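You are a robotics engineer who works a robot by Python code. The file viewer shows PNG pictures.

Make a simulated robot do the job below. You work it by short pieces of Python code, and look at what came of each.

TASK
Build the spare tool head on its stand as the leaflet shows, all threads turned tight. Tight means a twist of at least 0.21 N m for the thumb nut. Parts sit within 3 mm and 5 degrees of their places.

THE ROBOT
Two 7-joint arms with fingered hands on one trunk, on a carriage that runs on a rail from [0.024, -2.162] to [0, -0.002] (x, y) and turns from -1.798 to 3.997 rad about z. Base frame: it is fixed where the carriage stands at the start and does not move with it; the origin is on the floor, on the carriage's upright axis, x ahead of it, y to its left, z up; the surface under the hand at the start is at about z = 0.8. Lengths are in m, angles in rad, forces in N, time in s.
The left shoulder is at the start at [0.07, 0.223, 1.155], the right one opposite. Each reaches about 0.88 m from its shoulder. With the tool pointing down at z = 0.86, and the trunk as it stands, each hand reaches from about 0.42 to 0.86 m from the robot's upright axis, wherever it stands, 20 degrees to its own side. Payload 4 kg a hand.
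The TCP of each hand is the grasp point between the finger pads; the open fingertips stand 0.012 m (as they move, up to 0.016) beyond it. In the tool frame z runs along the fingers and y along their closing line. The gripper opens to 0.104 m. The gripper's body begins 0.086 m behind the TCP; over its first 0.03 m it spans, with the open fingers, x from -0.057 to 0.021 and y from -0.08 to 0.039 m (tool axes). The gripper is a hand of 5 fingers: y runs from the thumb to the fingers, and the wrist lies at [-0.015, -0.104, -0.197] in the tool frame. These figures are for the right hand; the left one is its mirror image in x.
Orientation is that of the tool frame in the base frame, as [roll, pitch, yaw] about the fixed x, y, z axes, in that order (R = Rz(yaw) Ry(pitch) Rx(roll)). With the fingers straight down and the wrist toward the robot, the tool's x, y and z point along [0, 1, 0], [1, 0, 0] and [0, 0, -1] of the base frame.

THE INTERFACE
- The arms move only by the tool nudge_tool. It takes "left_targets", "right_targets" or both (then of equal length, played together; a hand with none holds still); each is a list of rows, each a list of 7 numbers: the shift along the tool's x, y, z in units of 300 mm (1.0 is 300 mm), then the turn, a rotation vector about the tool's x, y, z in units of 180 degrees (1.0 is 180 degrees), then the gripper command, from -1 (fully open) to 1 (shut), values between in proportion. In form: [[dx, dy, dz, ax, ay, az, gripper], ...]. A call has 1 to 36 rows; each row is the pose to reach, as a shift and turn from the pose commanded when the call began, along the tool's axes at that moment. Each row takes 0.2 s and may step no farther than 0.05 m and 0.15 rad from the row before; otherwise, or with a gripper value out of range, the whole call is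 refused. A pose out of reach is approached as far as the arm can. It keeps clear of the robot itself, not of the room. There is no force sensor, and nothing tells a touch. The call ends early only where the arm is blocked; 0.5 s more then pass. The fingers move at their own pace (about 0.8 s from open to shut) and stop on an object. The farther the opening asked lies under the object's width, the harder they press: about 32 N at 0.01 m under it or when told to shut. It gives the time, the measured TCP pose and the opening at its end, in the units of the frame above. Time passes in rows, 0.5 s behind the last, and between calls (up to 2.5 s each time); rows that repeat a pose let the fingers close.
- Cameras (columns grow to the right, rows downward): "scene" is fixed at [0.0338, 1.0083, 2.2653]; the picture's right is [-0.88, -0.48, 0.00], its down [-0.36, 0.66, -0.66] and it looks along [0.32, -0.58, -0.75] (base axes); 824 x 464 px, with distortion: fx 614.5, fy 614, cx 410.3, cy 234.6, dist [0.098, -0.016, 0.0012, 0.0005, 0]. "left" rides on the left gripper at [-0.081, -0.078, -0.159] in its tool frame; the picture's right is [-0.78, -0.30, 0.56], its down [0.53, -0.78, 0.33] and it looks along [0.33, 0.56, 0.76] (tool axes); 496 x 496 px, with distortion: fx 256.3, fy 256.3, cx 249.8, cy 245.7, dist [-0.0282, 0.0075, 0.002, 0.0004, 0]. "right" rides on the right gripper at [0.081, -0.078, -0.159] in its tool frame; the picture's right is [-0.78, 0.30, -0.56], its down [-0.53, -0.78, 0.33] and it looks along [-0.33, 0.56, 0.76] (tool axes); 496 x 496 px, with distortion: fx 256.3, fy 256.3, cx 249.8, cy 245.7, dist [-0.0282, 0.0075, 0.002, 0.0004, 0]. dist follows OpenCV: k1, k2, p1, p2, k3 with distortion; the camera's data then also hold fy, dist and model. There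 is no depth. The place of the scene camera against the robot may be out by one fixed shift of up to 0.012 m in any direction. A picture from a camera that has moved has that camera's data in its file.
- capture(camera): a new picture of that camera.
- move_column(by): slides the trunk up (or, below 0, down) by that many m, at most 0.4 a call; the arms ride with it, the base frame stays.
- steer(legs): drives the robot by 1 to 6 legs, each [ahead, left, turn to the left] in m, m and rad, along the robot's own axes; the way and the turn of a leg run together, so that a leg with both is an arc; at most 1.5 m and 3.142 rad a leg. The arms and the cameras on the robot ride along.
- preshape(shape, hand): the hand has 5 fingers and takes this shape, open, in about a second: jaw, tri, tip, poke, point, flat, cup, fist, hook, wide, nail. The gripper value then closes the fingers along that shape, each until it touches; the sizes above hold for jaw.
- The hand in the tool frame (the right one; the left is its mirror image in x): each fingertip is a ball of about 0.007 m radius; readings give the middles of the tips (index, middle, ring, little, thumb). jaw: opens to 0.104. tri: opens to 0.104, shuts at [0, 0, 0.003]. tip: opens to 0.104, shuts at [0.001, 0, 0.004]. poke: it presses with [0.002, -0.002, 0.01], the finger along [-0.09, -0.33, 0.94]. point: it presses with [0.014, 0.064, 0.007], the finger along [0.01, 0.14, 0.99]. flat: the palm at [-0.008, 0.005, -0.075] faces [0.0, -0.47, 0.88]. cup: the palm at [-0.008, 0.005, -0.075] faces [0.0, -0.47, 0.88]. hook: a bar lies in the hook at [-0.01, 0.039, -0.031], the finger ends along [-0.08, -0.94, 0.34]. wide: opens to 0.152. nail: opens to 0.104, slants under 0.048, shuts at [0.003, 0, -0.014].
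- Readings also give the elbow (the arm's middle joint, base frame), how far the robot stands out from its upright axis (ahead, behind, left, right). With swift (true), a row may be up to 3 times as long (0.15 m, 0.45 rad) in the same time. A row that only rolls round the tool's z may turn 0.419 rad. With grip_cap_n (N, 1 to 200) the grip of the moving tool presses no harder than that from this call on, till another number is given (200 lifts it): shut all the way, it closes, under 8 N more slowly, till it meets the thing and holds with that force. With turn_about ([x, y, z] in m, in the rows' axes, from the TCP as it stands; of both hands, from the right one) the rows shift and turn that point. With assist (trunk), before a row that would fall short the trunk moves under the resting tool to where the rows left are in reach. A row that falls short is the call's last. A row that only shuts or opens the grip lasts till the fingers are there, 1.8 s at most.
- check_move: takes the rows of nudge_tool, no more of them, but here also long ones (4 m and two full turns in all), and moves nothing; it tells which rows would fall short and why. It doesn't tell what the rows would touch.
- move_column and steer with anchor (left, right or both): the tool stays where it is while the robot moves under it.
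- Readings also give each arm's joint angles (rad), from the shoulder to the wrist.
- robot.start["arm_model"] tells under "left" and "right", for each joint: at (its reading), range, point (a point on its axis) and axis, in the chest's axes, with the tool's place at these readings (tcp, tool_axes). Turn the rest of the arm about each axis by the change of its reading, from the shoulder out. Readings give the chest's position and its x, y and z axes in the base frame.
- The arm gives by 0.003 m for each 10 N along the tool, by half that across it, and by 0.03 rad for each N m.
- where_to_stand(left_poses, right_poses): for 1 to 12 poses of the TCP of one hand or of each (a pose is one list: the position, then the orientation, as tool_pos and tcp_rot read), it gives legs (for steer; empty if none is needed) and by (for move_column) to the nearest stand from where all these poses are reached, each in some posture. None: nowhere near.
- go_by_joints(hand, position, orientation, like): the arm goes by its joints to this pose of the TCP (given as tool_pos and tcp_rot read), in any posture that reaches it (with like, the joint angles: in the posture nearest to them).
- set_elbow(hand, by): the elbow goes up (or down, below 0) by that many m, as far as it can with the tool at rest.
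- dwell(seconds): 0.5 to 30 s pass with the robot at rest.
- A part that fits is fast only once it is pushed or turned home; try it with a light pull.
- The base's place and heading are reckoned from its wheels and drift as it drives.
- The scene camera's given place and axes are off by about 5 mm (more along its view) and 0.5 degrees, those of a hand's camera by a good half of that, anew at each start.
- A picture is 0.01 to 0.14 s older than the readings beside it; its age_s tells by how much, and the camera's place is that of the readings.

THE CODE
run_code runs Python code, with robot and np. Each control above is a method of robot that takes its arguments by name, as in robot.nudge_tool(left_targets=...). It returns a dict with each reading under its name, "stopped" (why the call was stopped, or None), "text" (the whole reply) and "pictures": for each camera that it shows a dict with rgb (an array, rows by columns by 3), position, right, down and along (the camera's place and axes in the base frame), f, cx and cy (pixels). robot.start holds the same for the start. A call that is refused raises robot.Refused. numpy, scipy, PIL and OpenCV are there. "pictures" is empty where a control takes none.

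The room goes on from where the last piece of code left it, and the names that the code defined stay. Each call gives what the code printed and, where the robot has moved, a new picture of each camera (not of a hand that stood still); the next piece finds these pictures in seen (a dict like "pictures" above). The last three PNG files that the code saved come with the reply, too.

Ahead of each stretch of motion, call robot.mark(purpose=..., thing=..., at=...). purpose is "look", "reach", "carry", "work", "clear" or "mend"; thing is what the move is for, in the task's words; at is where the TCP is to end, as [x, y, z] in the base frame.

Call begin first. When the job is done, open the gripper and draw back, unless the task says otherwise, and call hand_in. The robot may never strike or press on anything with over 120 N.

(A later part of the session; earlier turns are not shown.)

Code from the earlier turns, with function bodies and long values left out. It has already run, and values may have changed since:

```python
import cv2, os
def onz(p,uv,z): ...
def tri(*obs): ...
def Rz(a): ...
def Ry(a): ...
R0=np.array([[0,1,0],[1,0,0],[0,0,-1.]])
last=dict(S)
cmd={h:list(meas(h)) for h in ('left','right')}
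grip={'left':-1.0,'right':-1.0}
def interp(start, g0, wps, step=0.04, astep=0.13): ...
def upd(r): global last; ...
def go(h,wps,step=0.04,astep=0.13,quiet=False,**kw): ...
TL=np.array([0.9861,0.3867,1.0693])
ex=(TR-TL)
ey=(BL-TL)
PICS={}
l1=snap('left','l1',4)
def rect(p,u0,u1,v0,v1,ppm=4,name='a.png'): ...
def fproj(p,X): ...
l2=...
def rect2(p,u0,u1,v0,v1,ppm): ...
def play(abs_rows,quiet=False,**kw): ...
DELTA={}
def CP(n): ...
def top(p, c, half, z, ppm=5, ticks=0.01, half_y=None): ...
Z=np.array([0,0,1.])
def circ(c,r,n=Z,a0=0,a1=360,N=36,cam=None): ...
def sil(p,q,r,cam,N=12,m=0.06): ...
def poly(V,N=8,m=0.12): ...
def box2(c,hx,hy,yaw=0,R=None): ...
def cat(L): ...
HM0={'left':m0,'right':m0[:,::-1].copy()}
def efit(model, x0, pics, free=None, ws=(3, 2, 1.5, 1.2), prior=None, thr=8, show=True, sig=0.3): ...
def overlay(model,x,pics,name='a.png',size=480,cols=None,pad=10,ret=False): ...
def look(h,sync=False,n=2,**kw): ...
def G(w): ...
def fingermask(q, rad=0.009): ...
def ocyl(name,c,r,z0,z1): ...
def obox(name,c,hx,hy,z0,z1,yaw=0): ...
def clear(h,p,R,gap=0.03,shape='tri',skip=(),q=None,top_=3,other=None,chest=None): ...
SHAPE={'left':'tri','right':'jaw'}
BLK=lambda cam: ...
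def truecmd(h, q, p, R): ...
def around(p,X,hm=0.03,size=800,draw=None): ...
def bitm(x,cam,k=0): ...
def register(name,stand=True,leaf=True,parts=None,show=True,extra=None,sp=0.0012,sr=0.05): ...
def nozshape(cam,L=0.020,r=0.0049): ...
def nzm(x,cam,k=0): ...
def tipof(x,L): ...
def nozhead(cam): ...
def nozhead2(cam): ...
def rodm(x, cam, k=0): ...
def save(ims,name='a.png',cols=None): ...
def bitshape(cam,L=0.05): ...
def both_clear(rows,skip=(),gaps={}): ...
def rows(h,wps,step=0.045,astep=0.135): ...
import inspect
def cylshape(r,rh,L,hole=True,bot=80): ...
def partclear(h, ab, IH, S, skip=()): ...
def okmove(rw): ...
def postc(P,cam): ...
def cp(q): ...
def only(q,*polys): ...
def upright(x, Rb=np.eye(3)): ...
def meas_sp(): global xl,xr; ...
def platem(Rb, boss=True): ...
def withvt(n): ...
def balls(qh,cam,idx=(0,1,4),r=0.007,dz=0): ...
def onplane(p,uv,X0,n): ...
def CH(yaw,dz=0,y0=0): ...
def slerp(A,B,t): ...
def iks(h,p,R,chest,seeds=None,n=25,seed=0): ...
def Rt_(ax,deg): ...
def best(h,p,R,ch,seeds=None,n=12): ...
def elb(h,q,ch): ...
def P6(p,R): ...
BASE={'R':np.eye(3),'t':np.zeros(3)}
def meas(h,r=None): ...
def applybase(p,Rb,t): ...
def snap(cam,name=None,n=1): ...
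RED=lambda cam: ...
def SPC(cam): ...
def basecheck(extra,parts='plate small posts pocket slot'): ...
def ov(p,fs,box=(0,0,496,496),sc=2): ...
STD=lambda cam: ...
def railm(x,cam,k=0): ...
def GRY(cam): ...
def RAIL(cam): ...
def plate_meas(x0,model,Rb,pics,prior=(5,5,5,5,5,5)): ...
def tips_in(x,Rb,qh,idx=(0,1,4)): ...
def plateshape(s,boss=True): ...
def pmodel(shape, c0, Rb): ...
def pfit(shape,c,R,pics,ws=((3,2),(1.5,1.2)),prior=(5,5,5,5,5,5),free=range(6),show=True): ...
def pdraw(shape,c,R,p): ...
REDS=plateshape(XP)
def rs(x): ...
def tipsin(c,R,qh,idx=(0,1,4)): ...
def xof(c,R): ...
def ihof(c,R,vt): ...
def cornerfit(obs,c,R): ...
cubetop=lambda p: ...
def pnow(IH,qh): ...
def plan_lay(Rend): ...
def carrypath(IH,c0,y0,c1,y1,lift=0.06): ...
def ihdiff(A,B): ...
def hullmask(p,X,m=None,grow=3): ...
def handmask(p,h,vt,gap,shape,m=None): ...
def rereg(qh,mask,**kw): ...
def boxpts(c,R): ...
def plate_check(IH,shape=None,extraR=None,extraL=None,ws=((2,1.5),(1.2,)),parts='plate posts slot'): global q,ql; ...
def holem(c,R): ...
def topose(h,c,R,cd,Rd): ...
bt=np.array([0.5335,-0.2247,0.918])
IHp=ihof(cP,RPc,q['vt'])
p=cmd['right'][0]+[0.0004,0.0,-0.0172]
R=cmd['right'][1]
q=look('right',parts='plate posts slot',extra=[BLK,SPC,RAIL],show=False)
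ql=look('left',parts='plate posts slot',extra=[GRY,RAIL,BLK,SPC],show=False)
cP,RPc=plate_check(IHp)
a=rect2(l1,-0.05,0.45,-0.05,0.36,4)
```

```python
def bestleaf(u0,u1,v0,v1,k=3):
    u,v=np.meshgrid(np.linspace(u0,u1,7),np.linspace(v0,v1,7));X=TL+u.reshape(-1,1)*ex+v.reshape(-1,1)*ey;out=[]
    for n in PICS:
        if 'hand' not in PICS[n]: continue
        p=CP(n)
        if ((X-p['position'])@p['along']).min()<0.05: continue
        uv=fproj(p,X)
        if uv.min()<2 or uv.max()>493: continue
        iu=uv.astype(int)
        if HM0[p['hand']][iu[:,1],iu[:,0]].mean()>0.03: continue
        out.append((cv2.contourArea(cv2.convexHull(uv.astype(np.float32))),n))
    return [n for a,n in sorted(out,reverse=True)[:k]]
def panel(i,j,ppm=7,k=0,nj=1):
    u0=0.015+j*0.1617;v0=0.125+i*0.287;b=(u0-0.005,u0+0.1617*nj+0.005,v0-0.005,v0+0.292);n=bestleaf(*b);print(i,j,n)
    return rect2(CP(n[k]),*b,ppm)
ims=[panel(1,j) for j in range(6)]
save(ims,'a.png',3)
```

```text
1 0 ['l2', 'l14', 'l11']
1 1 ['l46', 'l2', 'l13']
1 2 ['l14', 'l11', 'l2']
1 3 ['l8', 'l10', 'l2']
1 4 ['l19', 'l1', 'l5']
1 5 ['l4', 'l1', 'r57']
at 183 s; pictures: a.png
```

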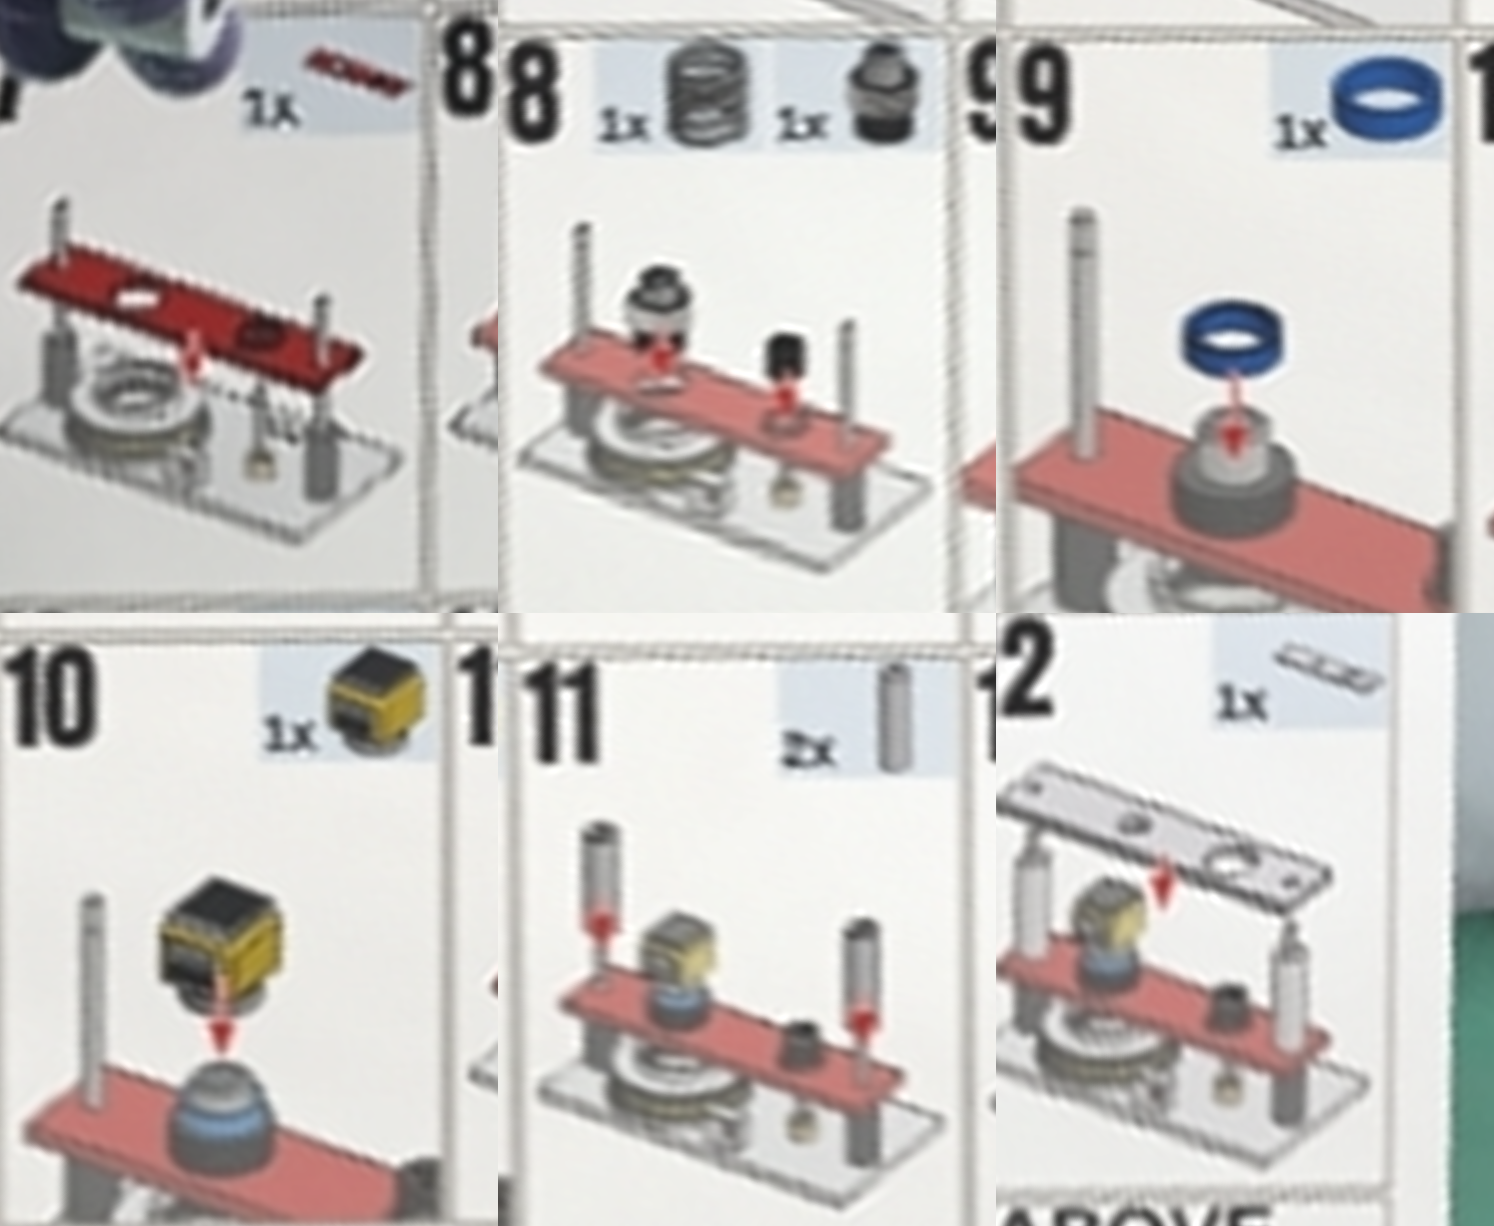

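```python
def bestviews(X,k=4,mind=0.0,names=None,sep=0.04):
    X=np.array(X,float);out=[]
    for n in names or PICS:
        if 'hand' not in PICS[n] or n not in DELTA: continue
        p=CP(n);d=(X-p['position'])@p['along']
        if d<0.05: continue
        uv=fproj(p,X[None])[0]
        if uv.min()<15 or uv.max()>481: continue
        if HM0[p['hand']][max(0,int(uv[1])-8):int(uv[1])+8,max(0,int(uv[0])-8):int(uv[0])+8].any(): continue
        out.append((d,n,p['position']))
    sel=[]
    for d,n,o in sorted(out,key=lambda a:a[0]):
        if all(np.linalg.norm(o-s[2])>sep for s in sel): sel.append((d,n,o))
    print([(s[1],round(s[0],2)) for s in sel[:k]]);return [s[1] for s in sel[:k]]
LN=np.array([0.497,-0.399,0.86]);SPG=np.array([0.388,0.14,0.81]);BR=np.array([0.425,0.341,0.805])
vl=bestviews(LN,8);vs=bestviews(SPG,4);vb=bestviews(BR,4)
save([around(CP(n),LN,0.04,480) for n in vl]+[around(CP(n),SPG,0.03,480) for n in vs]+[around(CP(n),BR,0.035,480) for n in vb],'a.png',4)
```

```text
[('r18', np.float64(0.19)), ('r55', np.float64(0.21)), ('r39', np.float64(0.22)), ('r16', np.float64(0.23)), ('r24', np.float64(0.23)), ('r53', np.float64(0.24)), ('r41', np.float64(0.26)), ('r35', np.float64(0.26))]
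[('l64', np.float64(0.28)), ('l0', np.float64(0.31)), ('r3', np.float64(0.46))]
[('l0', np.float64(0.4))]
at 183 s; pictures: a.png
```

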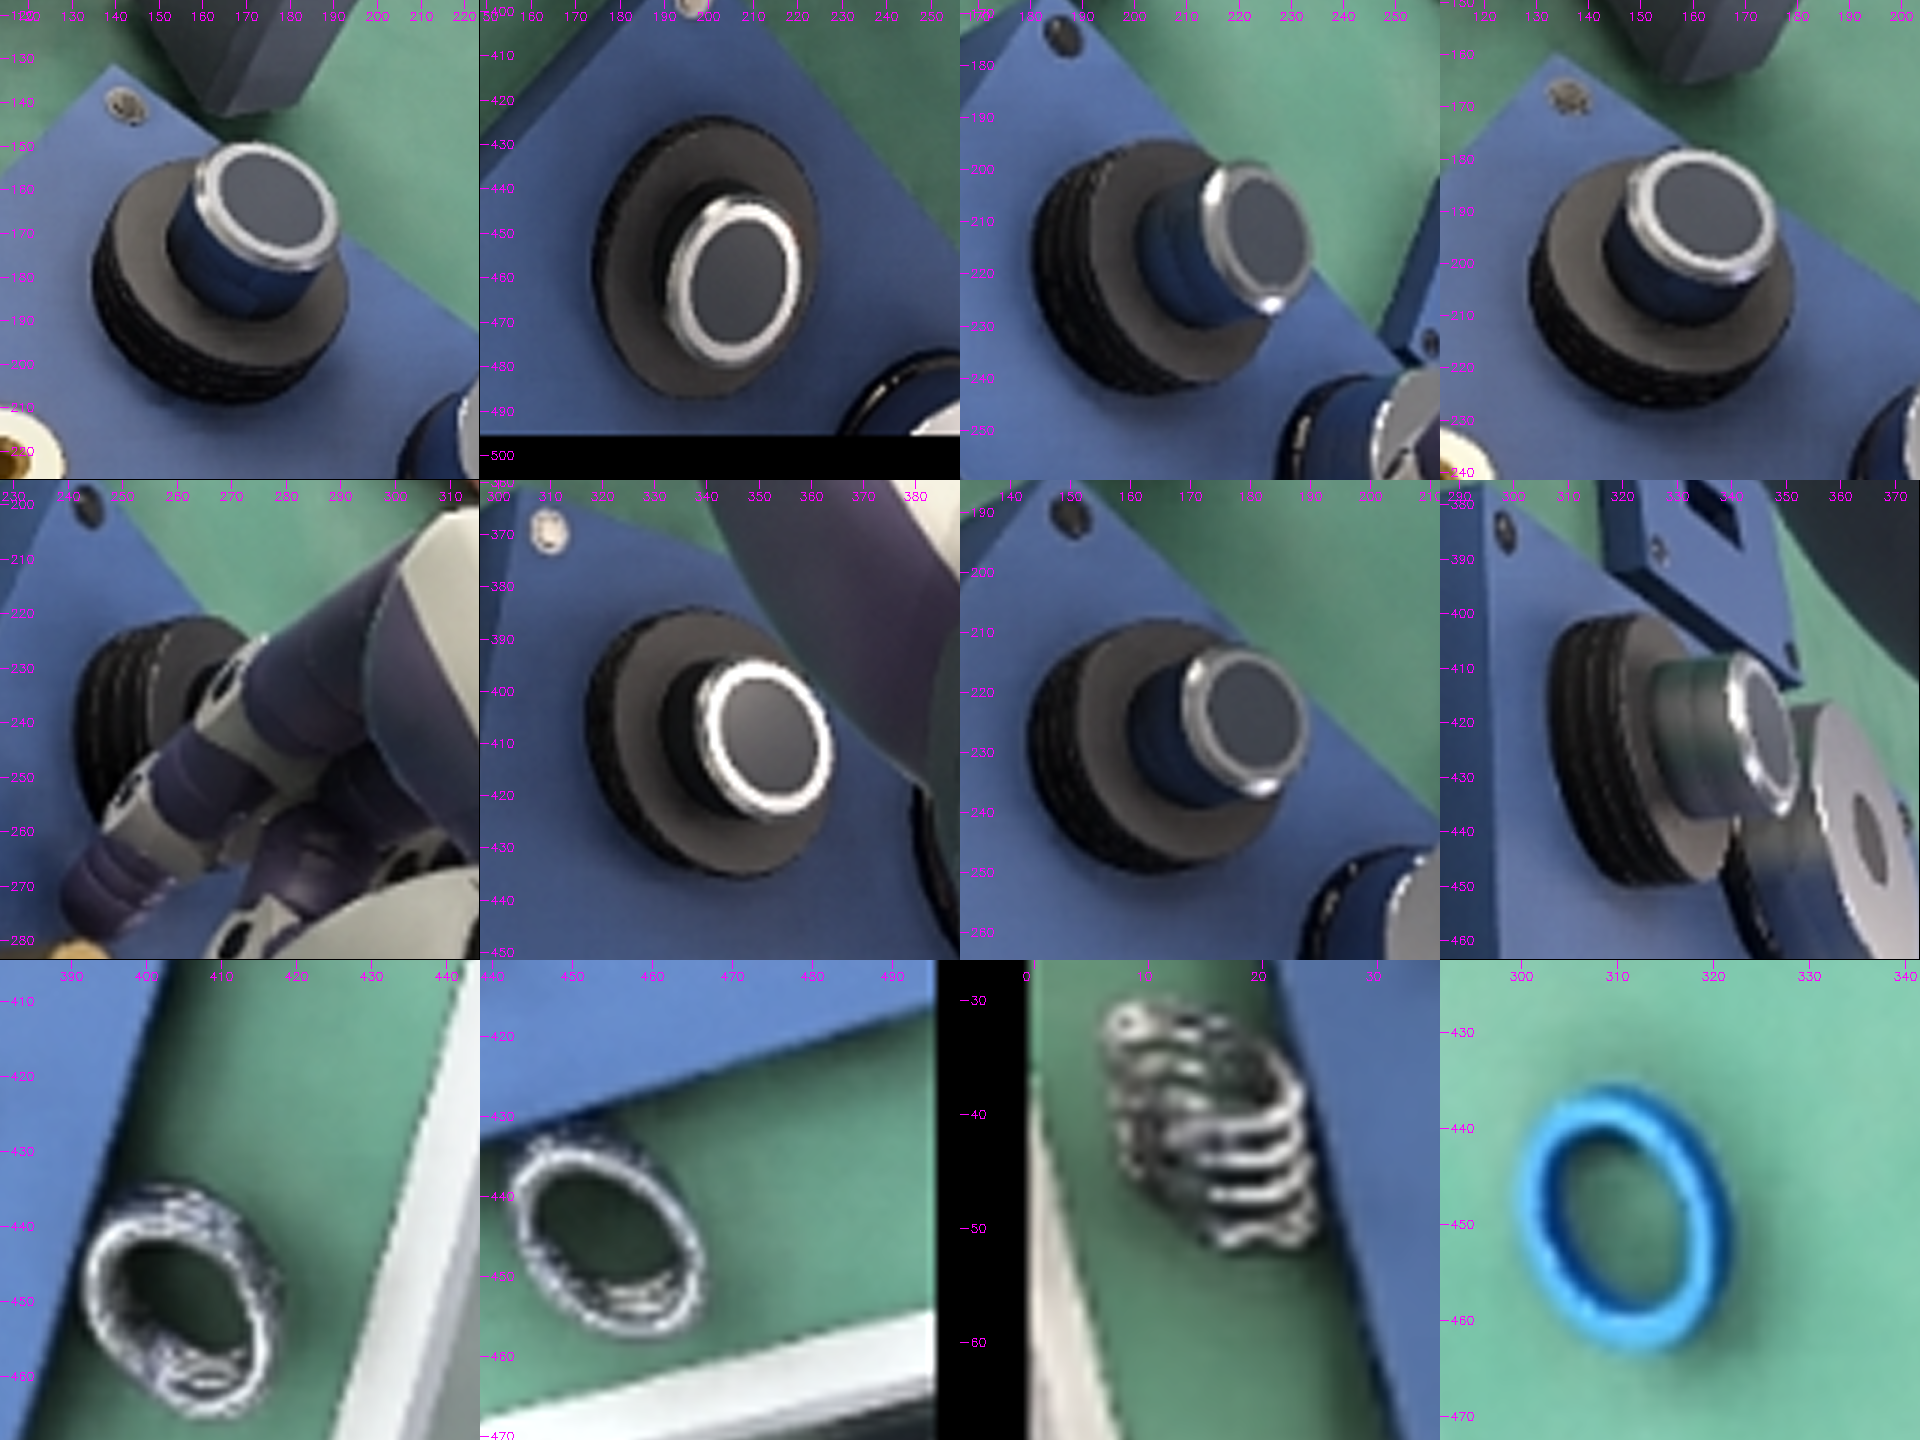

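```python
def lensshape(s,low=False):
    # origin: middle of the flange's underside ; s: rflange hflange rbarrel htop rglass rlow hlow
    s=np.array(s)/1e3
    def sh(cam):
        P=lambda z:np.array([0,0,z])
        L=[circ(P(s[3]),s[4],Z,N=16),circ(P(s[3]-0.0005),s[2],Z,a0=100,a1=260,N=12,cam=cam),circ(P(s[1]),s[2],Z,a0=-80,a1=80,N=10,cam=cam),circ(P(s[1]),s[0],Z,a0=-135,a1=135,N=30,cam=cam),circ(P(0),s[0],Z,a0=-80,a1=80,N=18,cam=cam)]+sil(P(0),P(s[1]),s[0],cam,5,0.15)+sil(P(s[1]),P(s[3]),s[2],cam,6,0.15)
        if low: L+=[circ(P(-s[6]),s[5],Z,a0=-80,a1=80,N=14,cam=cam)]
        return L
    return sh
def lensm(x,cam,k=0):
    c=x[:3]/1e3;return [(W+c,T) for W,T in lensshape(x[3:])(cam-c)]
pl_=[CP(n) for n in('r18','r55','r39','r16','r53','r41','r35','l53')]
XL=efit(lensm,[497,-398,841,21,13,12,31,8.5,17,20],pl_,free=[0,1,2,3,4,5,6,7],ws=(3,2,1.5,1.2))
ims=overlay(lensm,XL,pl_[:8],ret=True,size=480)
def traym(x,cam,k=0): return poly(box2(x[:3]/1e3,x[3]/1e3,x[4]/1e3,x[5]),N=24,m=0.03)
pt=[CP(n) for n in('l53','l52','l0','l45','r47')]
print([ (onz(pt[0],np.array(uv),0.812)*1e3).round(1) for uv in((337,292),(427,321),(281,443))])
ims+=[top(p,(0.44,0.14),0.12,0.812,ppm=2,ticks=0.02) for p in pt[:4]]
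save(ims,'a.png',4)
```

```text
fit [ 495.25 -400.33  841.86   21.     15.34   12.12   32.95    8.9    17.     20.  ] 
 sd [0.03 0.02 0.08 0.02 0.09 0.03 0.09 0.04 0.   0.  ] n [107, 104, 100, 108, 103, 107, 106, 101] med px 0.28
[array([520.9,  16.8, 812. ]), array([406.4,  13.4, 812. ]), array([521.6, 242.1, 812. ])]
at 183 s; pictures: a.png
```

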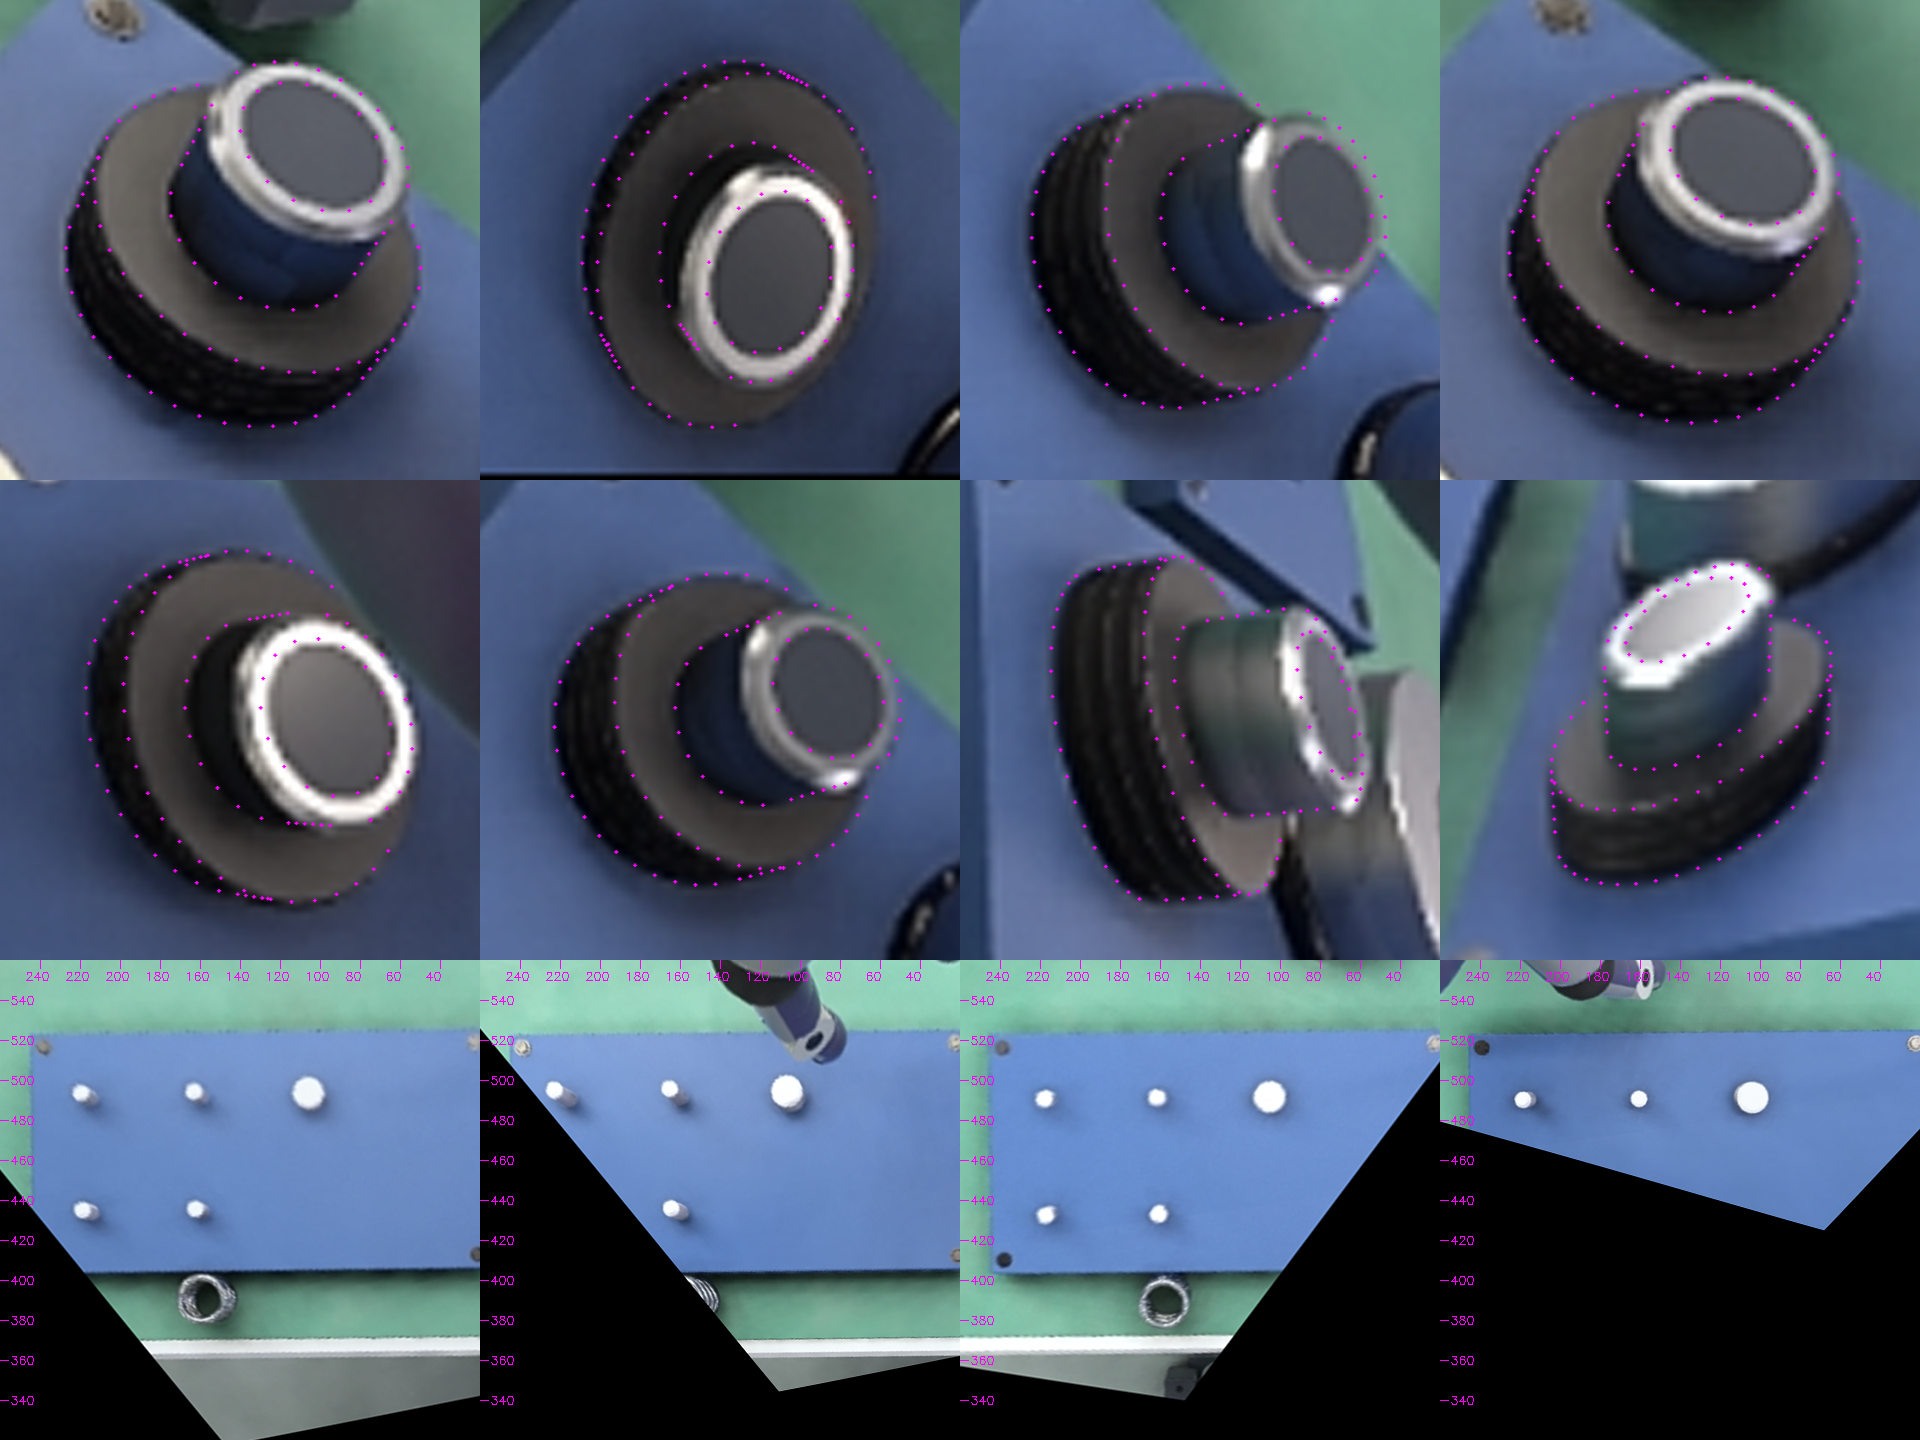

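```python
XT=efit(traym,[463.5,130,811,59,114,0.4],pt[:4],ws=(4,2,1.3))
obox('tray',XT[:2]/1e3,XT[3]/1e3,XT[4]/1e3,0.798,XT[2]/1e3,XT[5])
for i,(x,y,r_) in enumerate(((491,218,4),(491,162,4),(491,105,8),(433,218,4),(433,162,4))): ocyl('pin%d'%i,(x/1e3,y/1e3),r_/1e3,0.81,0.824)
def TRY(cam): return traym(XT,cam)
X,e=tri((CP('l64'),(404.7,452.3)),(CP('l0'),(454.7,446.3)),(CP('r3'),(15.5,36)));print(X,e)
def sprm(x,cam,k=0):
    c=x[:3]/1e3;b=c-[0,0,x[5]/1e3]
    return [circ(c,x[3]/1e3,Z,a0=95,a1=265,N=16,cam=cam),circ(c,x[4]/1e3,Z,a0=-70,a1=70,N=10,cam=cam),circ(b,x[3]/1e3,Z,a0=-80,a1=80,N=14,cam=cam)]+sil(c,b,x[3]/1e3,cam,6,0.1)
ps=[CP(n) for n in('l53','l64','l0','r3','l52')]
XSp=efit(sprm,[X[0]*1e3,X[1]*1e3,822,12.3,9.5,22],ps,ws=(2,1.5,1.2))
def bossm(x,cam,k=0):
    c=x[:3]/1e3;return [circ(c,x[3]/1e3,Z,N=30),circ(c,x[4]/1e3,Z,N=30)]
pb=[CP(n) for n in('r72',)]
XBo=efit(bossm,[534.2,-225,916,15.6,12.6],pb,free=[0,1,3,4],ws=(1.5,1.2))
save(overlay(sprm,XSp,ps,ret=True,size=480)+overlay(bossm,XBo,pb,ret=True,size=480),'a.png',3)
```

```text
fit [464.08 129.86 812.29  59.63 114.53   0.6 ] 
 sd [0.04 0.06 0.19 0.04 0.08 0.03] n [85, 62, 64, 41] med px 0.16
[0.3906 0.1566 0.8206] [array([-0.1,  0.3]), array([-0.3, -1.4]), array([-0.9, -0.4])]
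fit [391.2  156.68 821.16  11.26   9.71  22.07] 
 sd [0.04 0.07 0.21 0.05 0.09 0.32] n [50, 49, 48, 52, 8] med px 0.31
fit [ 534.55 -225.33  916.     15.45   12.8 ] 
 sd [0.09 0.08 0.   0.09 0.08] n [45] med px 0.27
at 183 s; pictures: a.png
```

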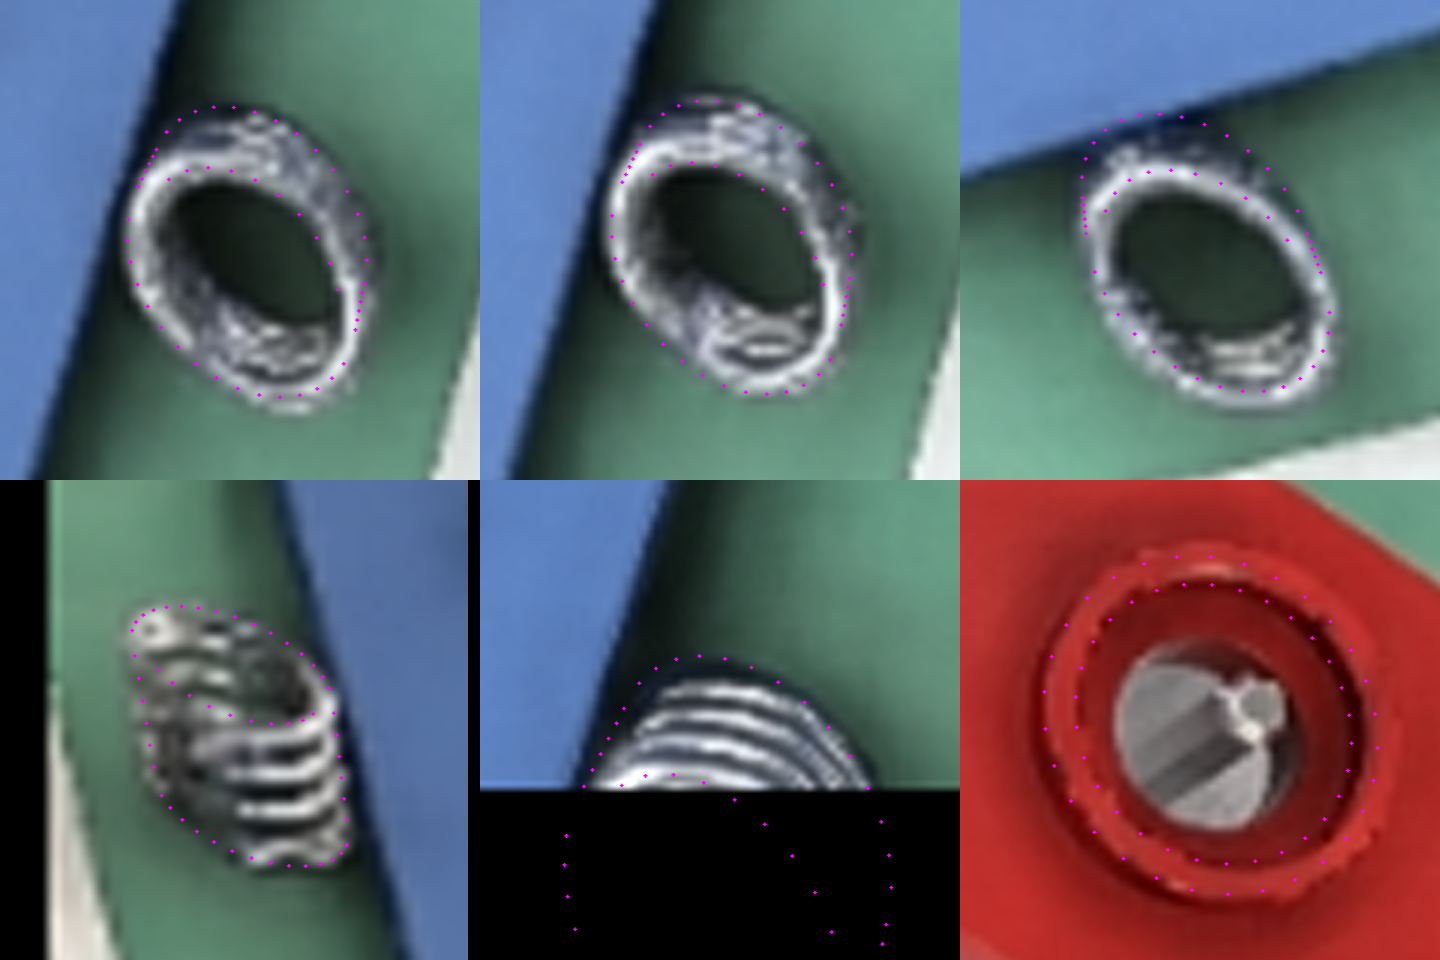

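```python
CRED=cP.copy();RRED=Rz(0.54);CRED[2]=0.9125
obox('red',CRED,0.027,0.12,0.9053,0.9125,0.54);ocyl('boss',(0.5342,-0.225),0.016,0.9125,0.917)
ocyl('lens',XL[:2]/1e3,0.021,0.84,0.8572);ocyl('lenstop',XL[:2]/1e3,0.0122,0.84,0.875);ocyl('spring',XSp[:2]/1e3,0.0118,0.798,0.8215)
RL_=Rz(45)@R0;gLn=np.r_[XL[:2]/1e3,0.852]-RL_@np.array([0,0.0008,0.0036])
print(gLn,clear('right',gLn,RL_,0.056,'tri',top_=6))
RS_=Rz(-90)@R0;gS=np.r_[XSp[:2]/1e3,0.8145]-RS_@np.array([0,0.0005,0.0036]);print(gS,clear('left',gS,RS_,0.036,'tip',top_=5))
p0,R0c=cmd['right']
rr=[(p0,R0c,G(0.066))]*2+interp((p0,R0c),G(0.066),[(p0+[0,0,0.025],R0c,None,0.015),([0.53,-0.185,0.99],Rz(160)@R0,None),([0.515,-0.24,1.045],Rz(125)@R0,None),([0.495,-0.34,1.035],Rz(85)@R0,G(0.06)),([0.493,-0.395,0.96],Rz(55)@R0,G(0.056)),(gLn+[0,0,0.04],RL_,None)],0.04,0.135)
SHAPE['left']='tip';grip['left']=-1
rl=rows('left',[([0.44,0.12,0.97],Rz(-66)@R0,G(0.07)),(gS+[0,0,0.08],Rz(-86)@R0,G(0.04)),(gS+[0,0,0.035],RS_,G(0.036),0.025)],0.03,0.1)
rw={'right':rr,'left':rl};both_clear(rw,skip=('red',));okmove(rw)
```

```text
[ 0.4947 -0.4009  0.8556] [(1.1, 'block', 'index'), (5.3, 'lens', 'thumb'), (13.1, 'lenstop', 'ring'), (15.6, 'changer', 'thumb'), (23.0, 'ctrl', 'middle'), (43.1, 'table', 'index')]
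[0.3912 0.1572 0.8181] [(3.3, 'tray', 'thumb'), (4.2, 'spring', 'thumb'), (5.6, 'table', 'index'), (22.4, 'pin4', 'ring'), (35.7, 'pin3', 'thumb')]
rows {'right': 24, 'left': 11} [(14.2, 'right', 'ringlight', 'middle', 0), (16.3, 'right', 'postR', 'thumb', 10), (19.4, 'right', 'lenstop', 'thumb', 23), (21.0, 'left', 'spring', 'index', 10), (21.8, 'right', 'sensor', 'index', 0), (21.9, 'right', 'boss', 'index', 0), (27.9, 'right', 'lens', 'index', 23)] {'right': np.float64(0.0002), 'left': np.float64(0.0002)} {'right': [1.5, 2.0, -2.3, 2.1, 1.3, -0.3, -0.1], 'left': [1.2, 0.4, -1.8, 1.2, 2.1, -1.0, -1.6]}
every row is in reach
at 183 s; pictures: scene
```

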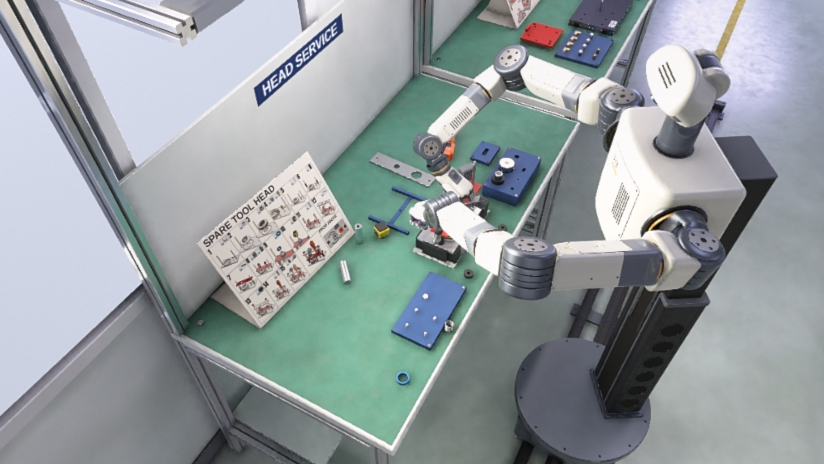

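```python
robot.mark(purpose='reach',thing='spring and lens',at=[float(v) for v in gLn])
r=upd(robot.preshape(shape='tip',hand='left'))
r=play(rw);print(last['right_elbow'],last['left_elbow'])
def REDA(cam): return pmodel(REDS,CRED,RRED)(np.r_[CRED*1e3,0,0,0],cam)
def LENS0(cam): return lensm(XL,cam)
q=look('right',parts='plate posts',extra=[BLK,REDA]);ql=look('left',parts='plate posts',extra=[TRY,REDA])
save([ov(q,[STD,BLK,REDA,LENS0]),ov(ql,[STD,TRY,REDA,lambda c:sprm(XSp,c)])],'a.png')
```

```text
right pos [ 0.4937 -0.4011  0.8955] err mm [-0.9 -0.2 -0.1] rot err deg [0.19 0.14 0.2 ] gap 0.0565 t 189.6
left pos [0.3914 0.1552 0.8541] err mm [ 0.2 -2.   1. ] rot err deg [-0.09 -0.06  0.16] gap 0.0379 t 189.6
[0.2321, -0.6396, 1.2919] [0.1282, 0.3324, 1.1939]
r73 reg: leaf 6 edges 301 med px 0.25 d mm [-0.2 -0.9 -2.3] sd [0.11 0.1  0.1 ]
  vis tcp [ 493.1 -400.4  893.2] vis-cmd [-1.6  0.5 -2.4] [0.2  0.28 0.17]
l68 reg: leaf 0 edges 367 med px 0.24 d mm [-0.1 -0.  -1.1] sd [0.15 0.12 0.22]
  vis tcp [391.8 157.5 852.6] vis-cmd [ 0.6  0.3 -0.5] [-0.06 -0.11  0.1 ]
at 190 s; pictures: scene, right, left, a.png
```

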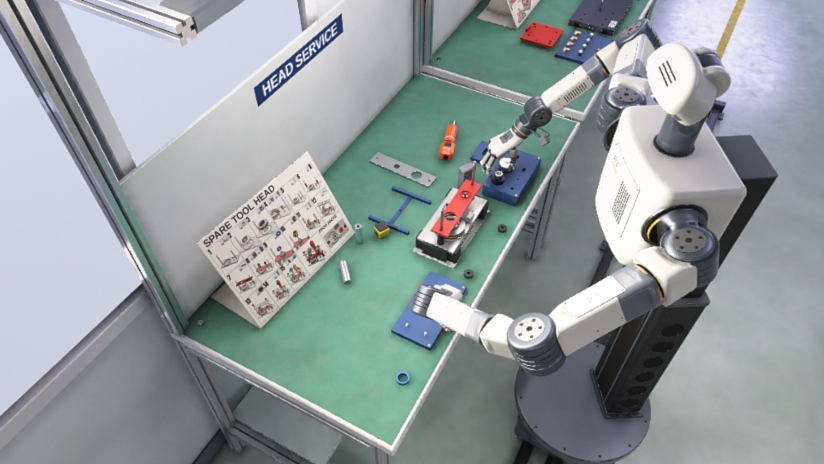

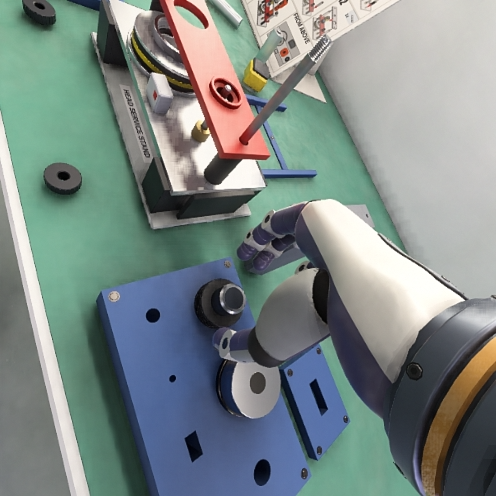

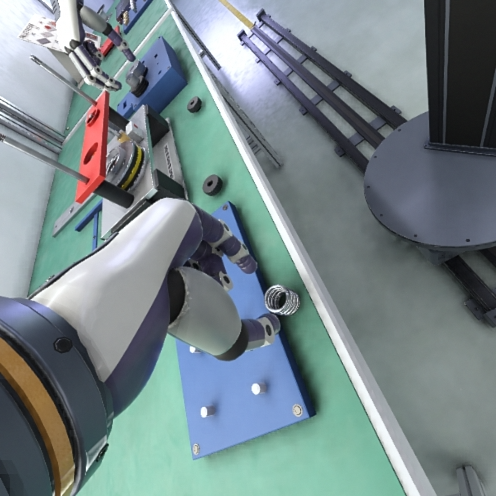

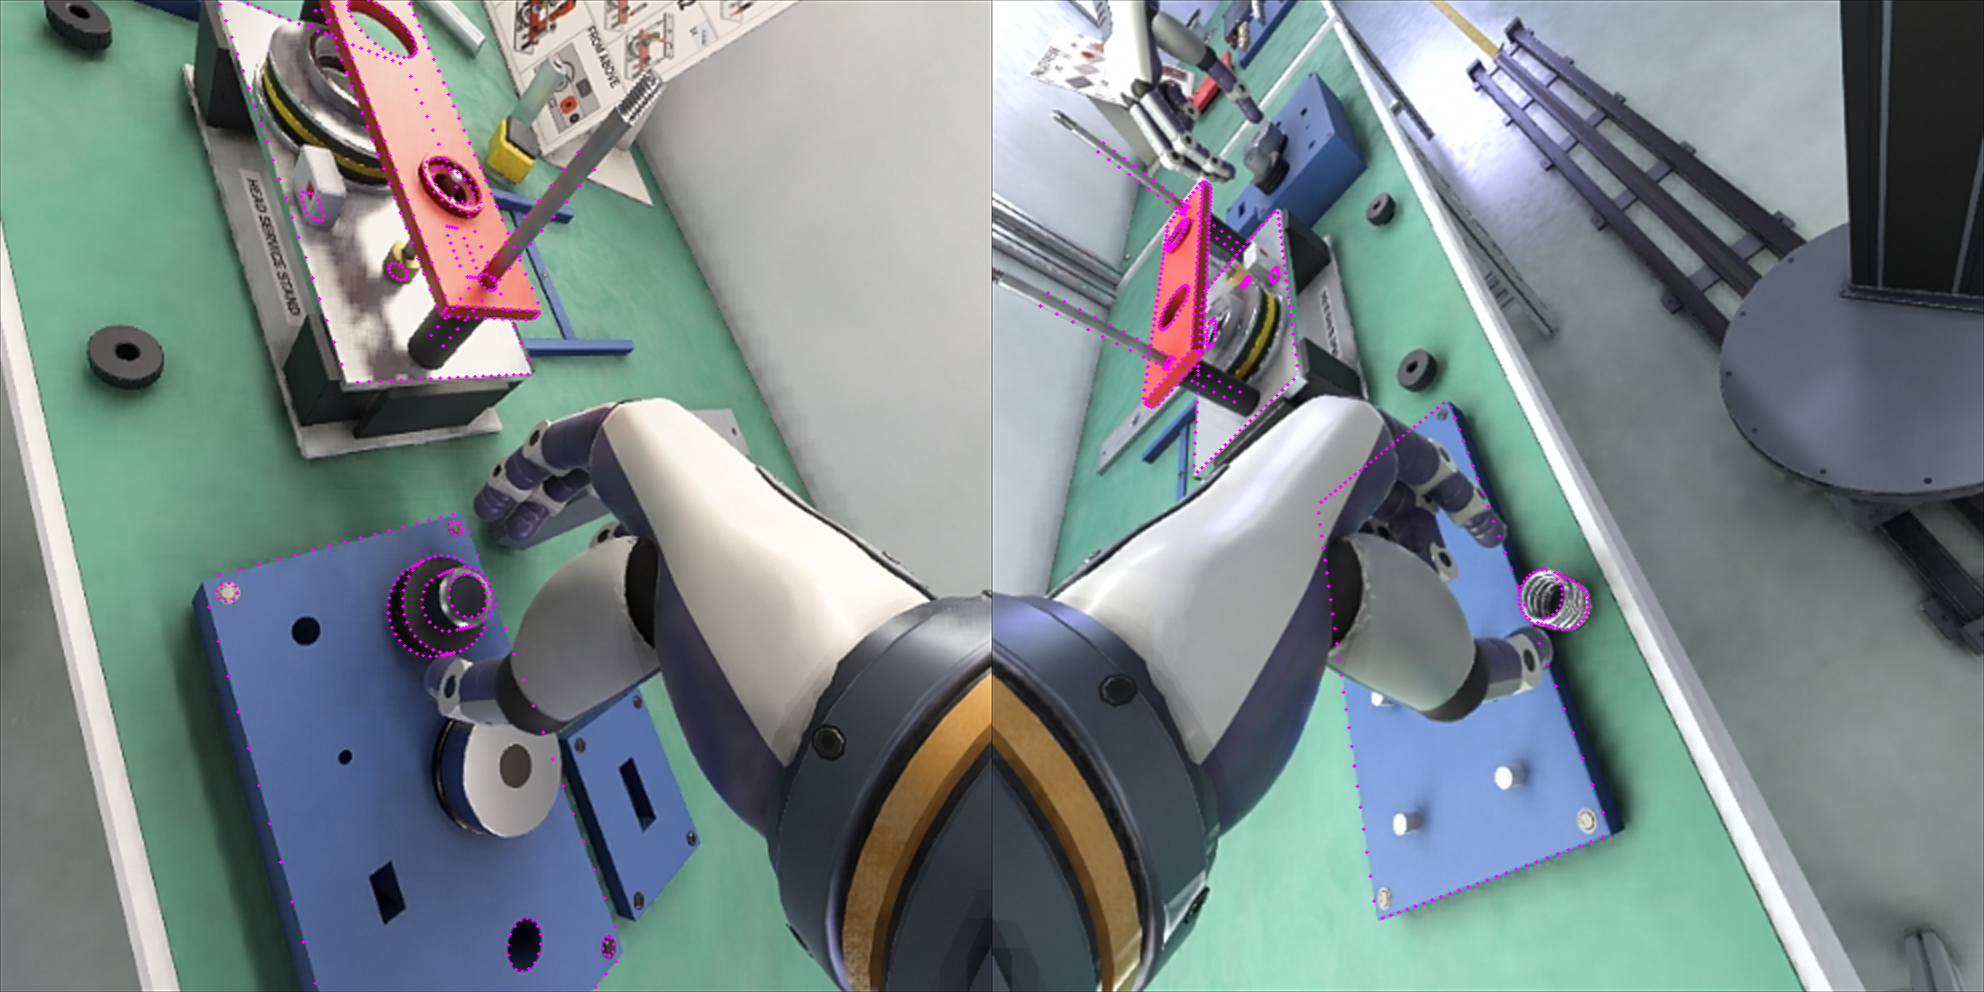

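```python
BASE['t'][2]-=0.0012
XSp=efit(sprm,XSp,[fingermask(cp(ql))]+ps[:4],ws=(2,1.5,1.2))
x_=efit(sprm,XSp,[fingermask(cp(ql))],free=[0,1,3],ws=(2,1.5,1.2));ims=overlay(sprm,x_,[ql],ret=True,size=500)
gS=np.r_[x_[:2]/1e3,0.8145]-RS_@np.array([0,0.0005,0.0036])
x2=efit(lensm,XL,[fingermask(cp(q))],free=[0,1],ws=(2,1.2));gLn=np.r_[x2[:2]/1e3,0.852]-RL_@np.array([0,0.0008,0.0036])
pr,Rr_=truecmd('right',q,gLn,RL_);pl,Rl_=truecmd('left',ql,gS,RS_)
r=play({'right':rows('right',[(pr+[0,0,0.012],Rr_,None,0.015),(pr,Rr_,None,0.006)]),'left':rows('left',[(pl+[0,0,0.012],Rl_,None,0.012),(pl,Rl_,None,0.006)])},quiet=True)
q=look('right',parts='plate posts',extra=[BLK,REDA]);ql=look('left',parts='plate posts',extra=[TRY,REDA])
print((gLn-q['vt'][0])*1e3,(gS-ql['vt'][0])*1e3)
save(ims+[around(q,gLn,0.045,700,draw=[balls(q,q['position'])]),around(ql,gS,0.04,700,draw=[balls(ql,ql['position'],(0,4))])],'a.png')
```

```text
fit [391.22 157.   820.44  11.14  10.02  22.07] 
 sd [0.04 0.04 0.15 0.04 0.08 0.28] n [46, 52, 49, 49, 52] med px 0.31
fit [390.96 156.97 820.44  11.18  10.02  22.07] 
 sd [0.08 0.07 0.   0.06 0.   0.  ] n [47] med px 0.21
fit [ 495.09 -400.64  841.86   21.     15.34   12.12   32.95    8.9    17.     20.  ] 
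 sd [0.06 0.05 0.   0.   0.   0.   0.   0.   0.   0.  ] n [94] med px 0.18
r74 reg: leaf 0 edges 219 med px 0.26 d mm [-0.5 -0.3 -1.5] sd [0.12 0.14 0.11]
  vis tcp [ 496.3 -401.3  855.9] vis-cmd [ 0.2  0.4 -2.1] [-0.12  0.13  0.04]
l69 reg: leaf 0 edges 280 med px 0.31 d mm [-0.7  0.6  0.1] sd [0.14 0.11 0.21]
  vis tcp [391.2 159.  818.6] vis-cmd [ 0.9  1.8 -0.1] [-0.07 -0.13  0.31]
[-1.774   0.0916 -0.3266] [-0.2692 -1.4817 -0.4628]
at 191 s; pictures: scene, right, left, a.png
```

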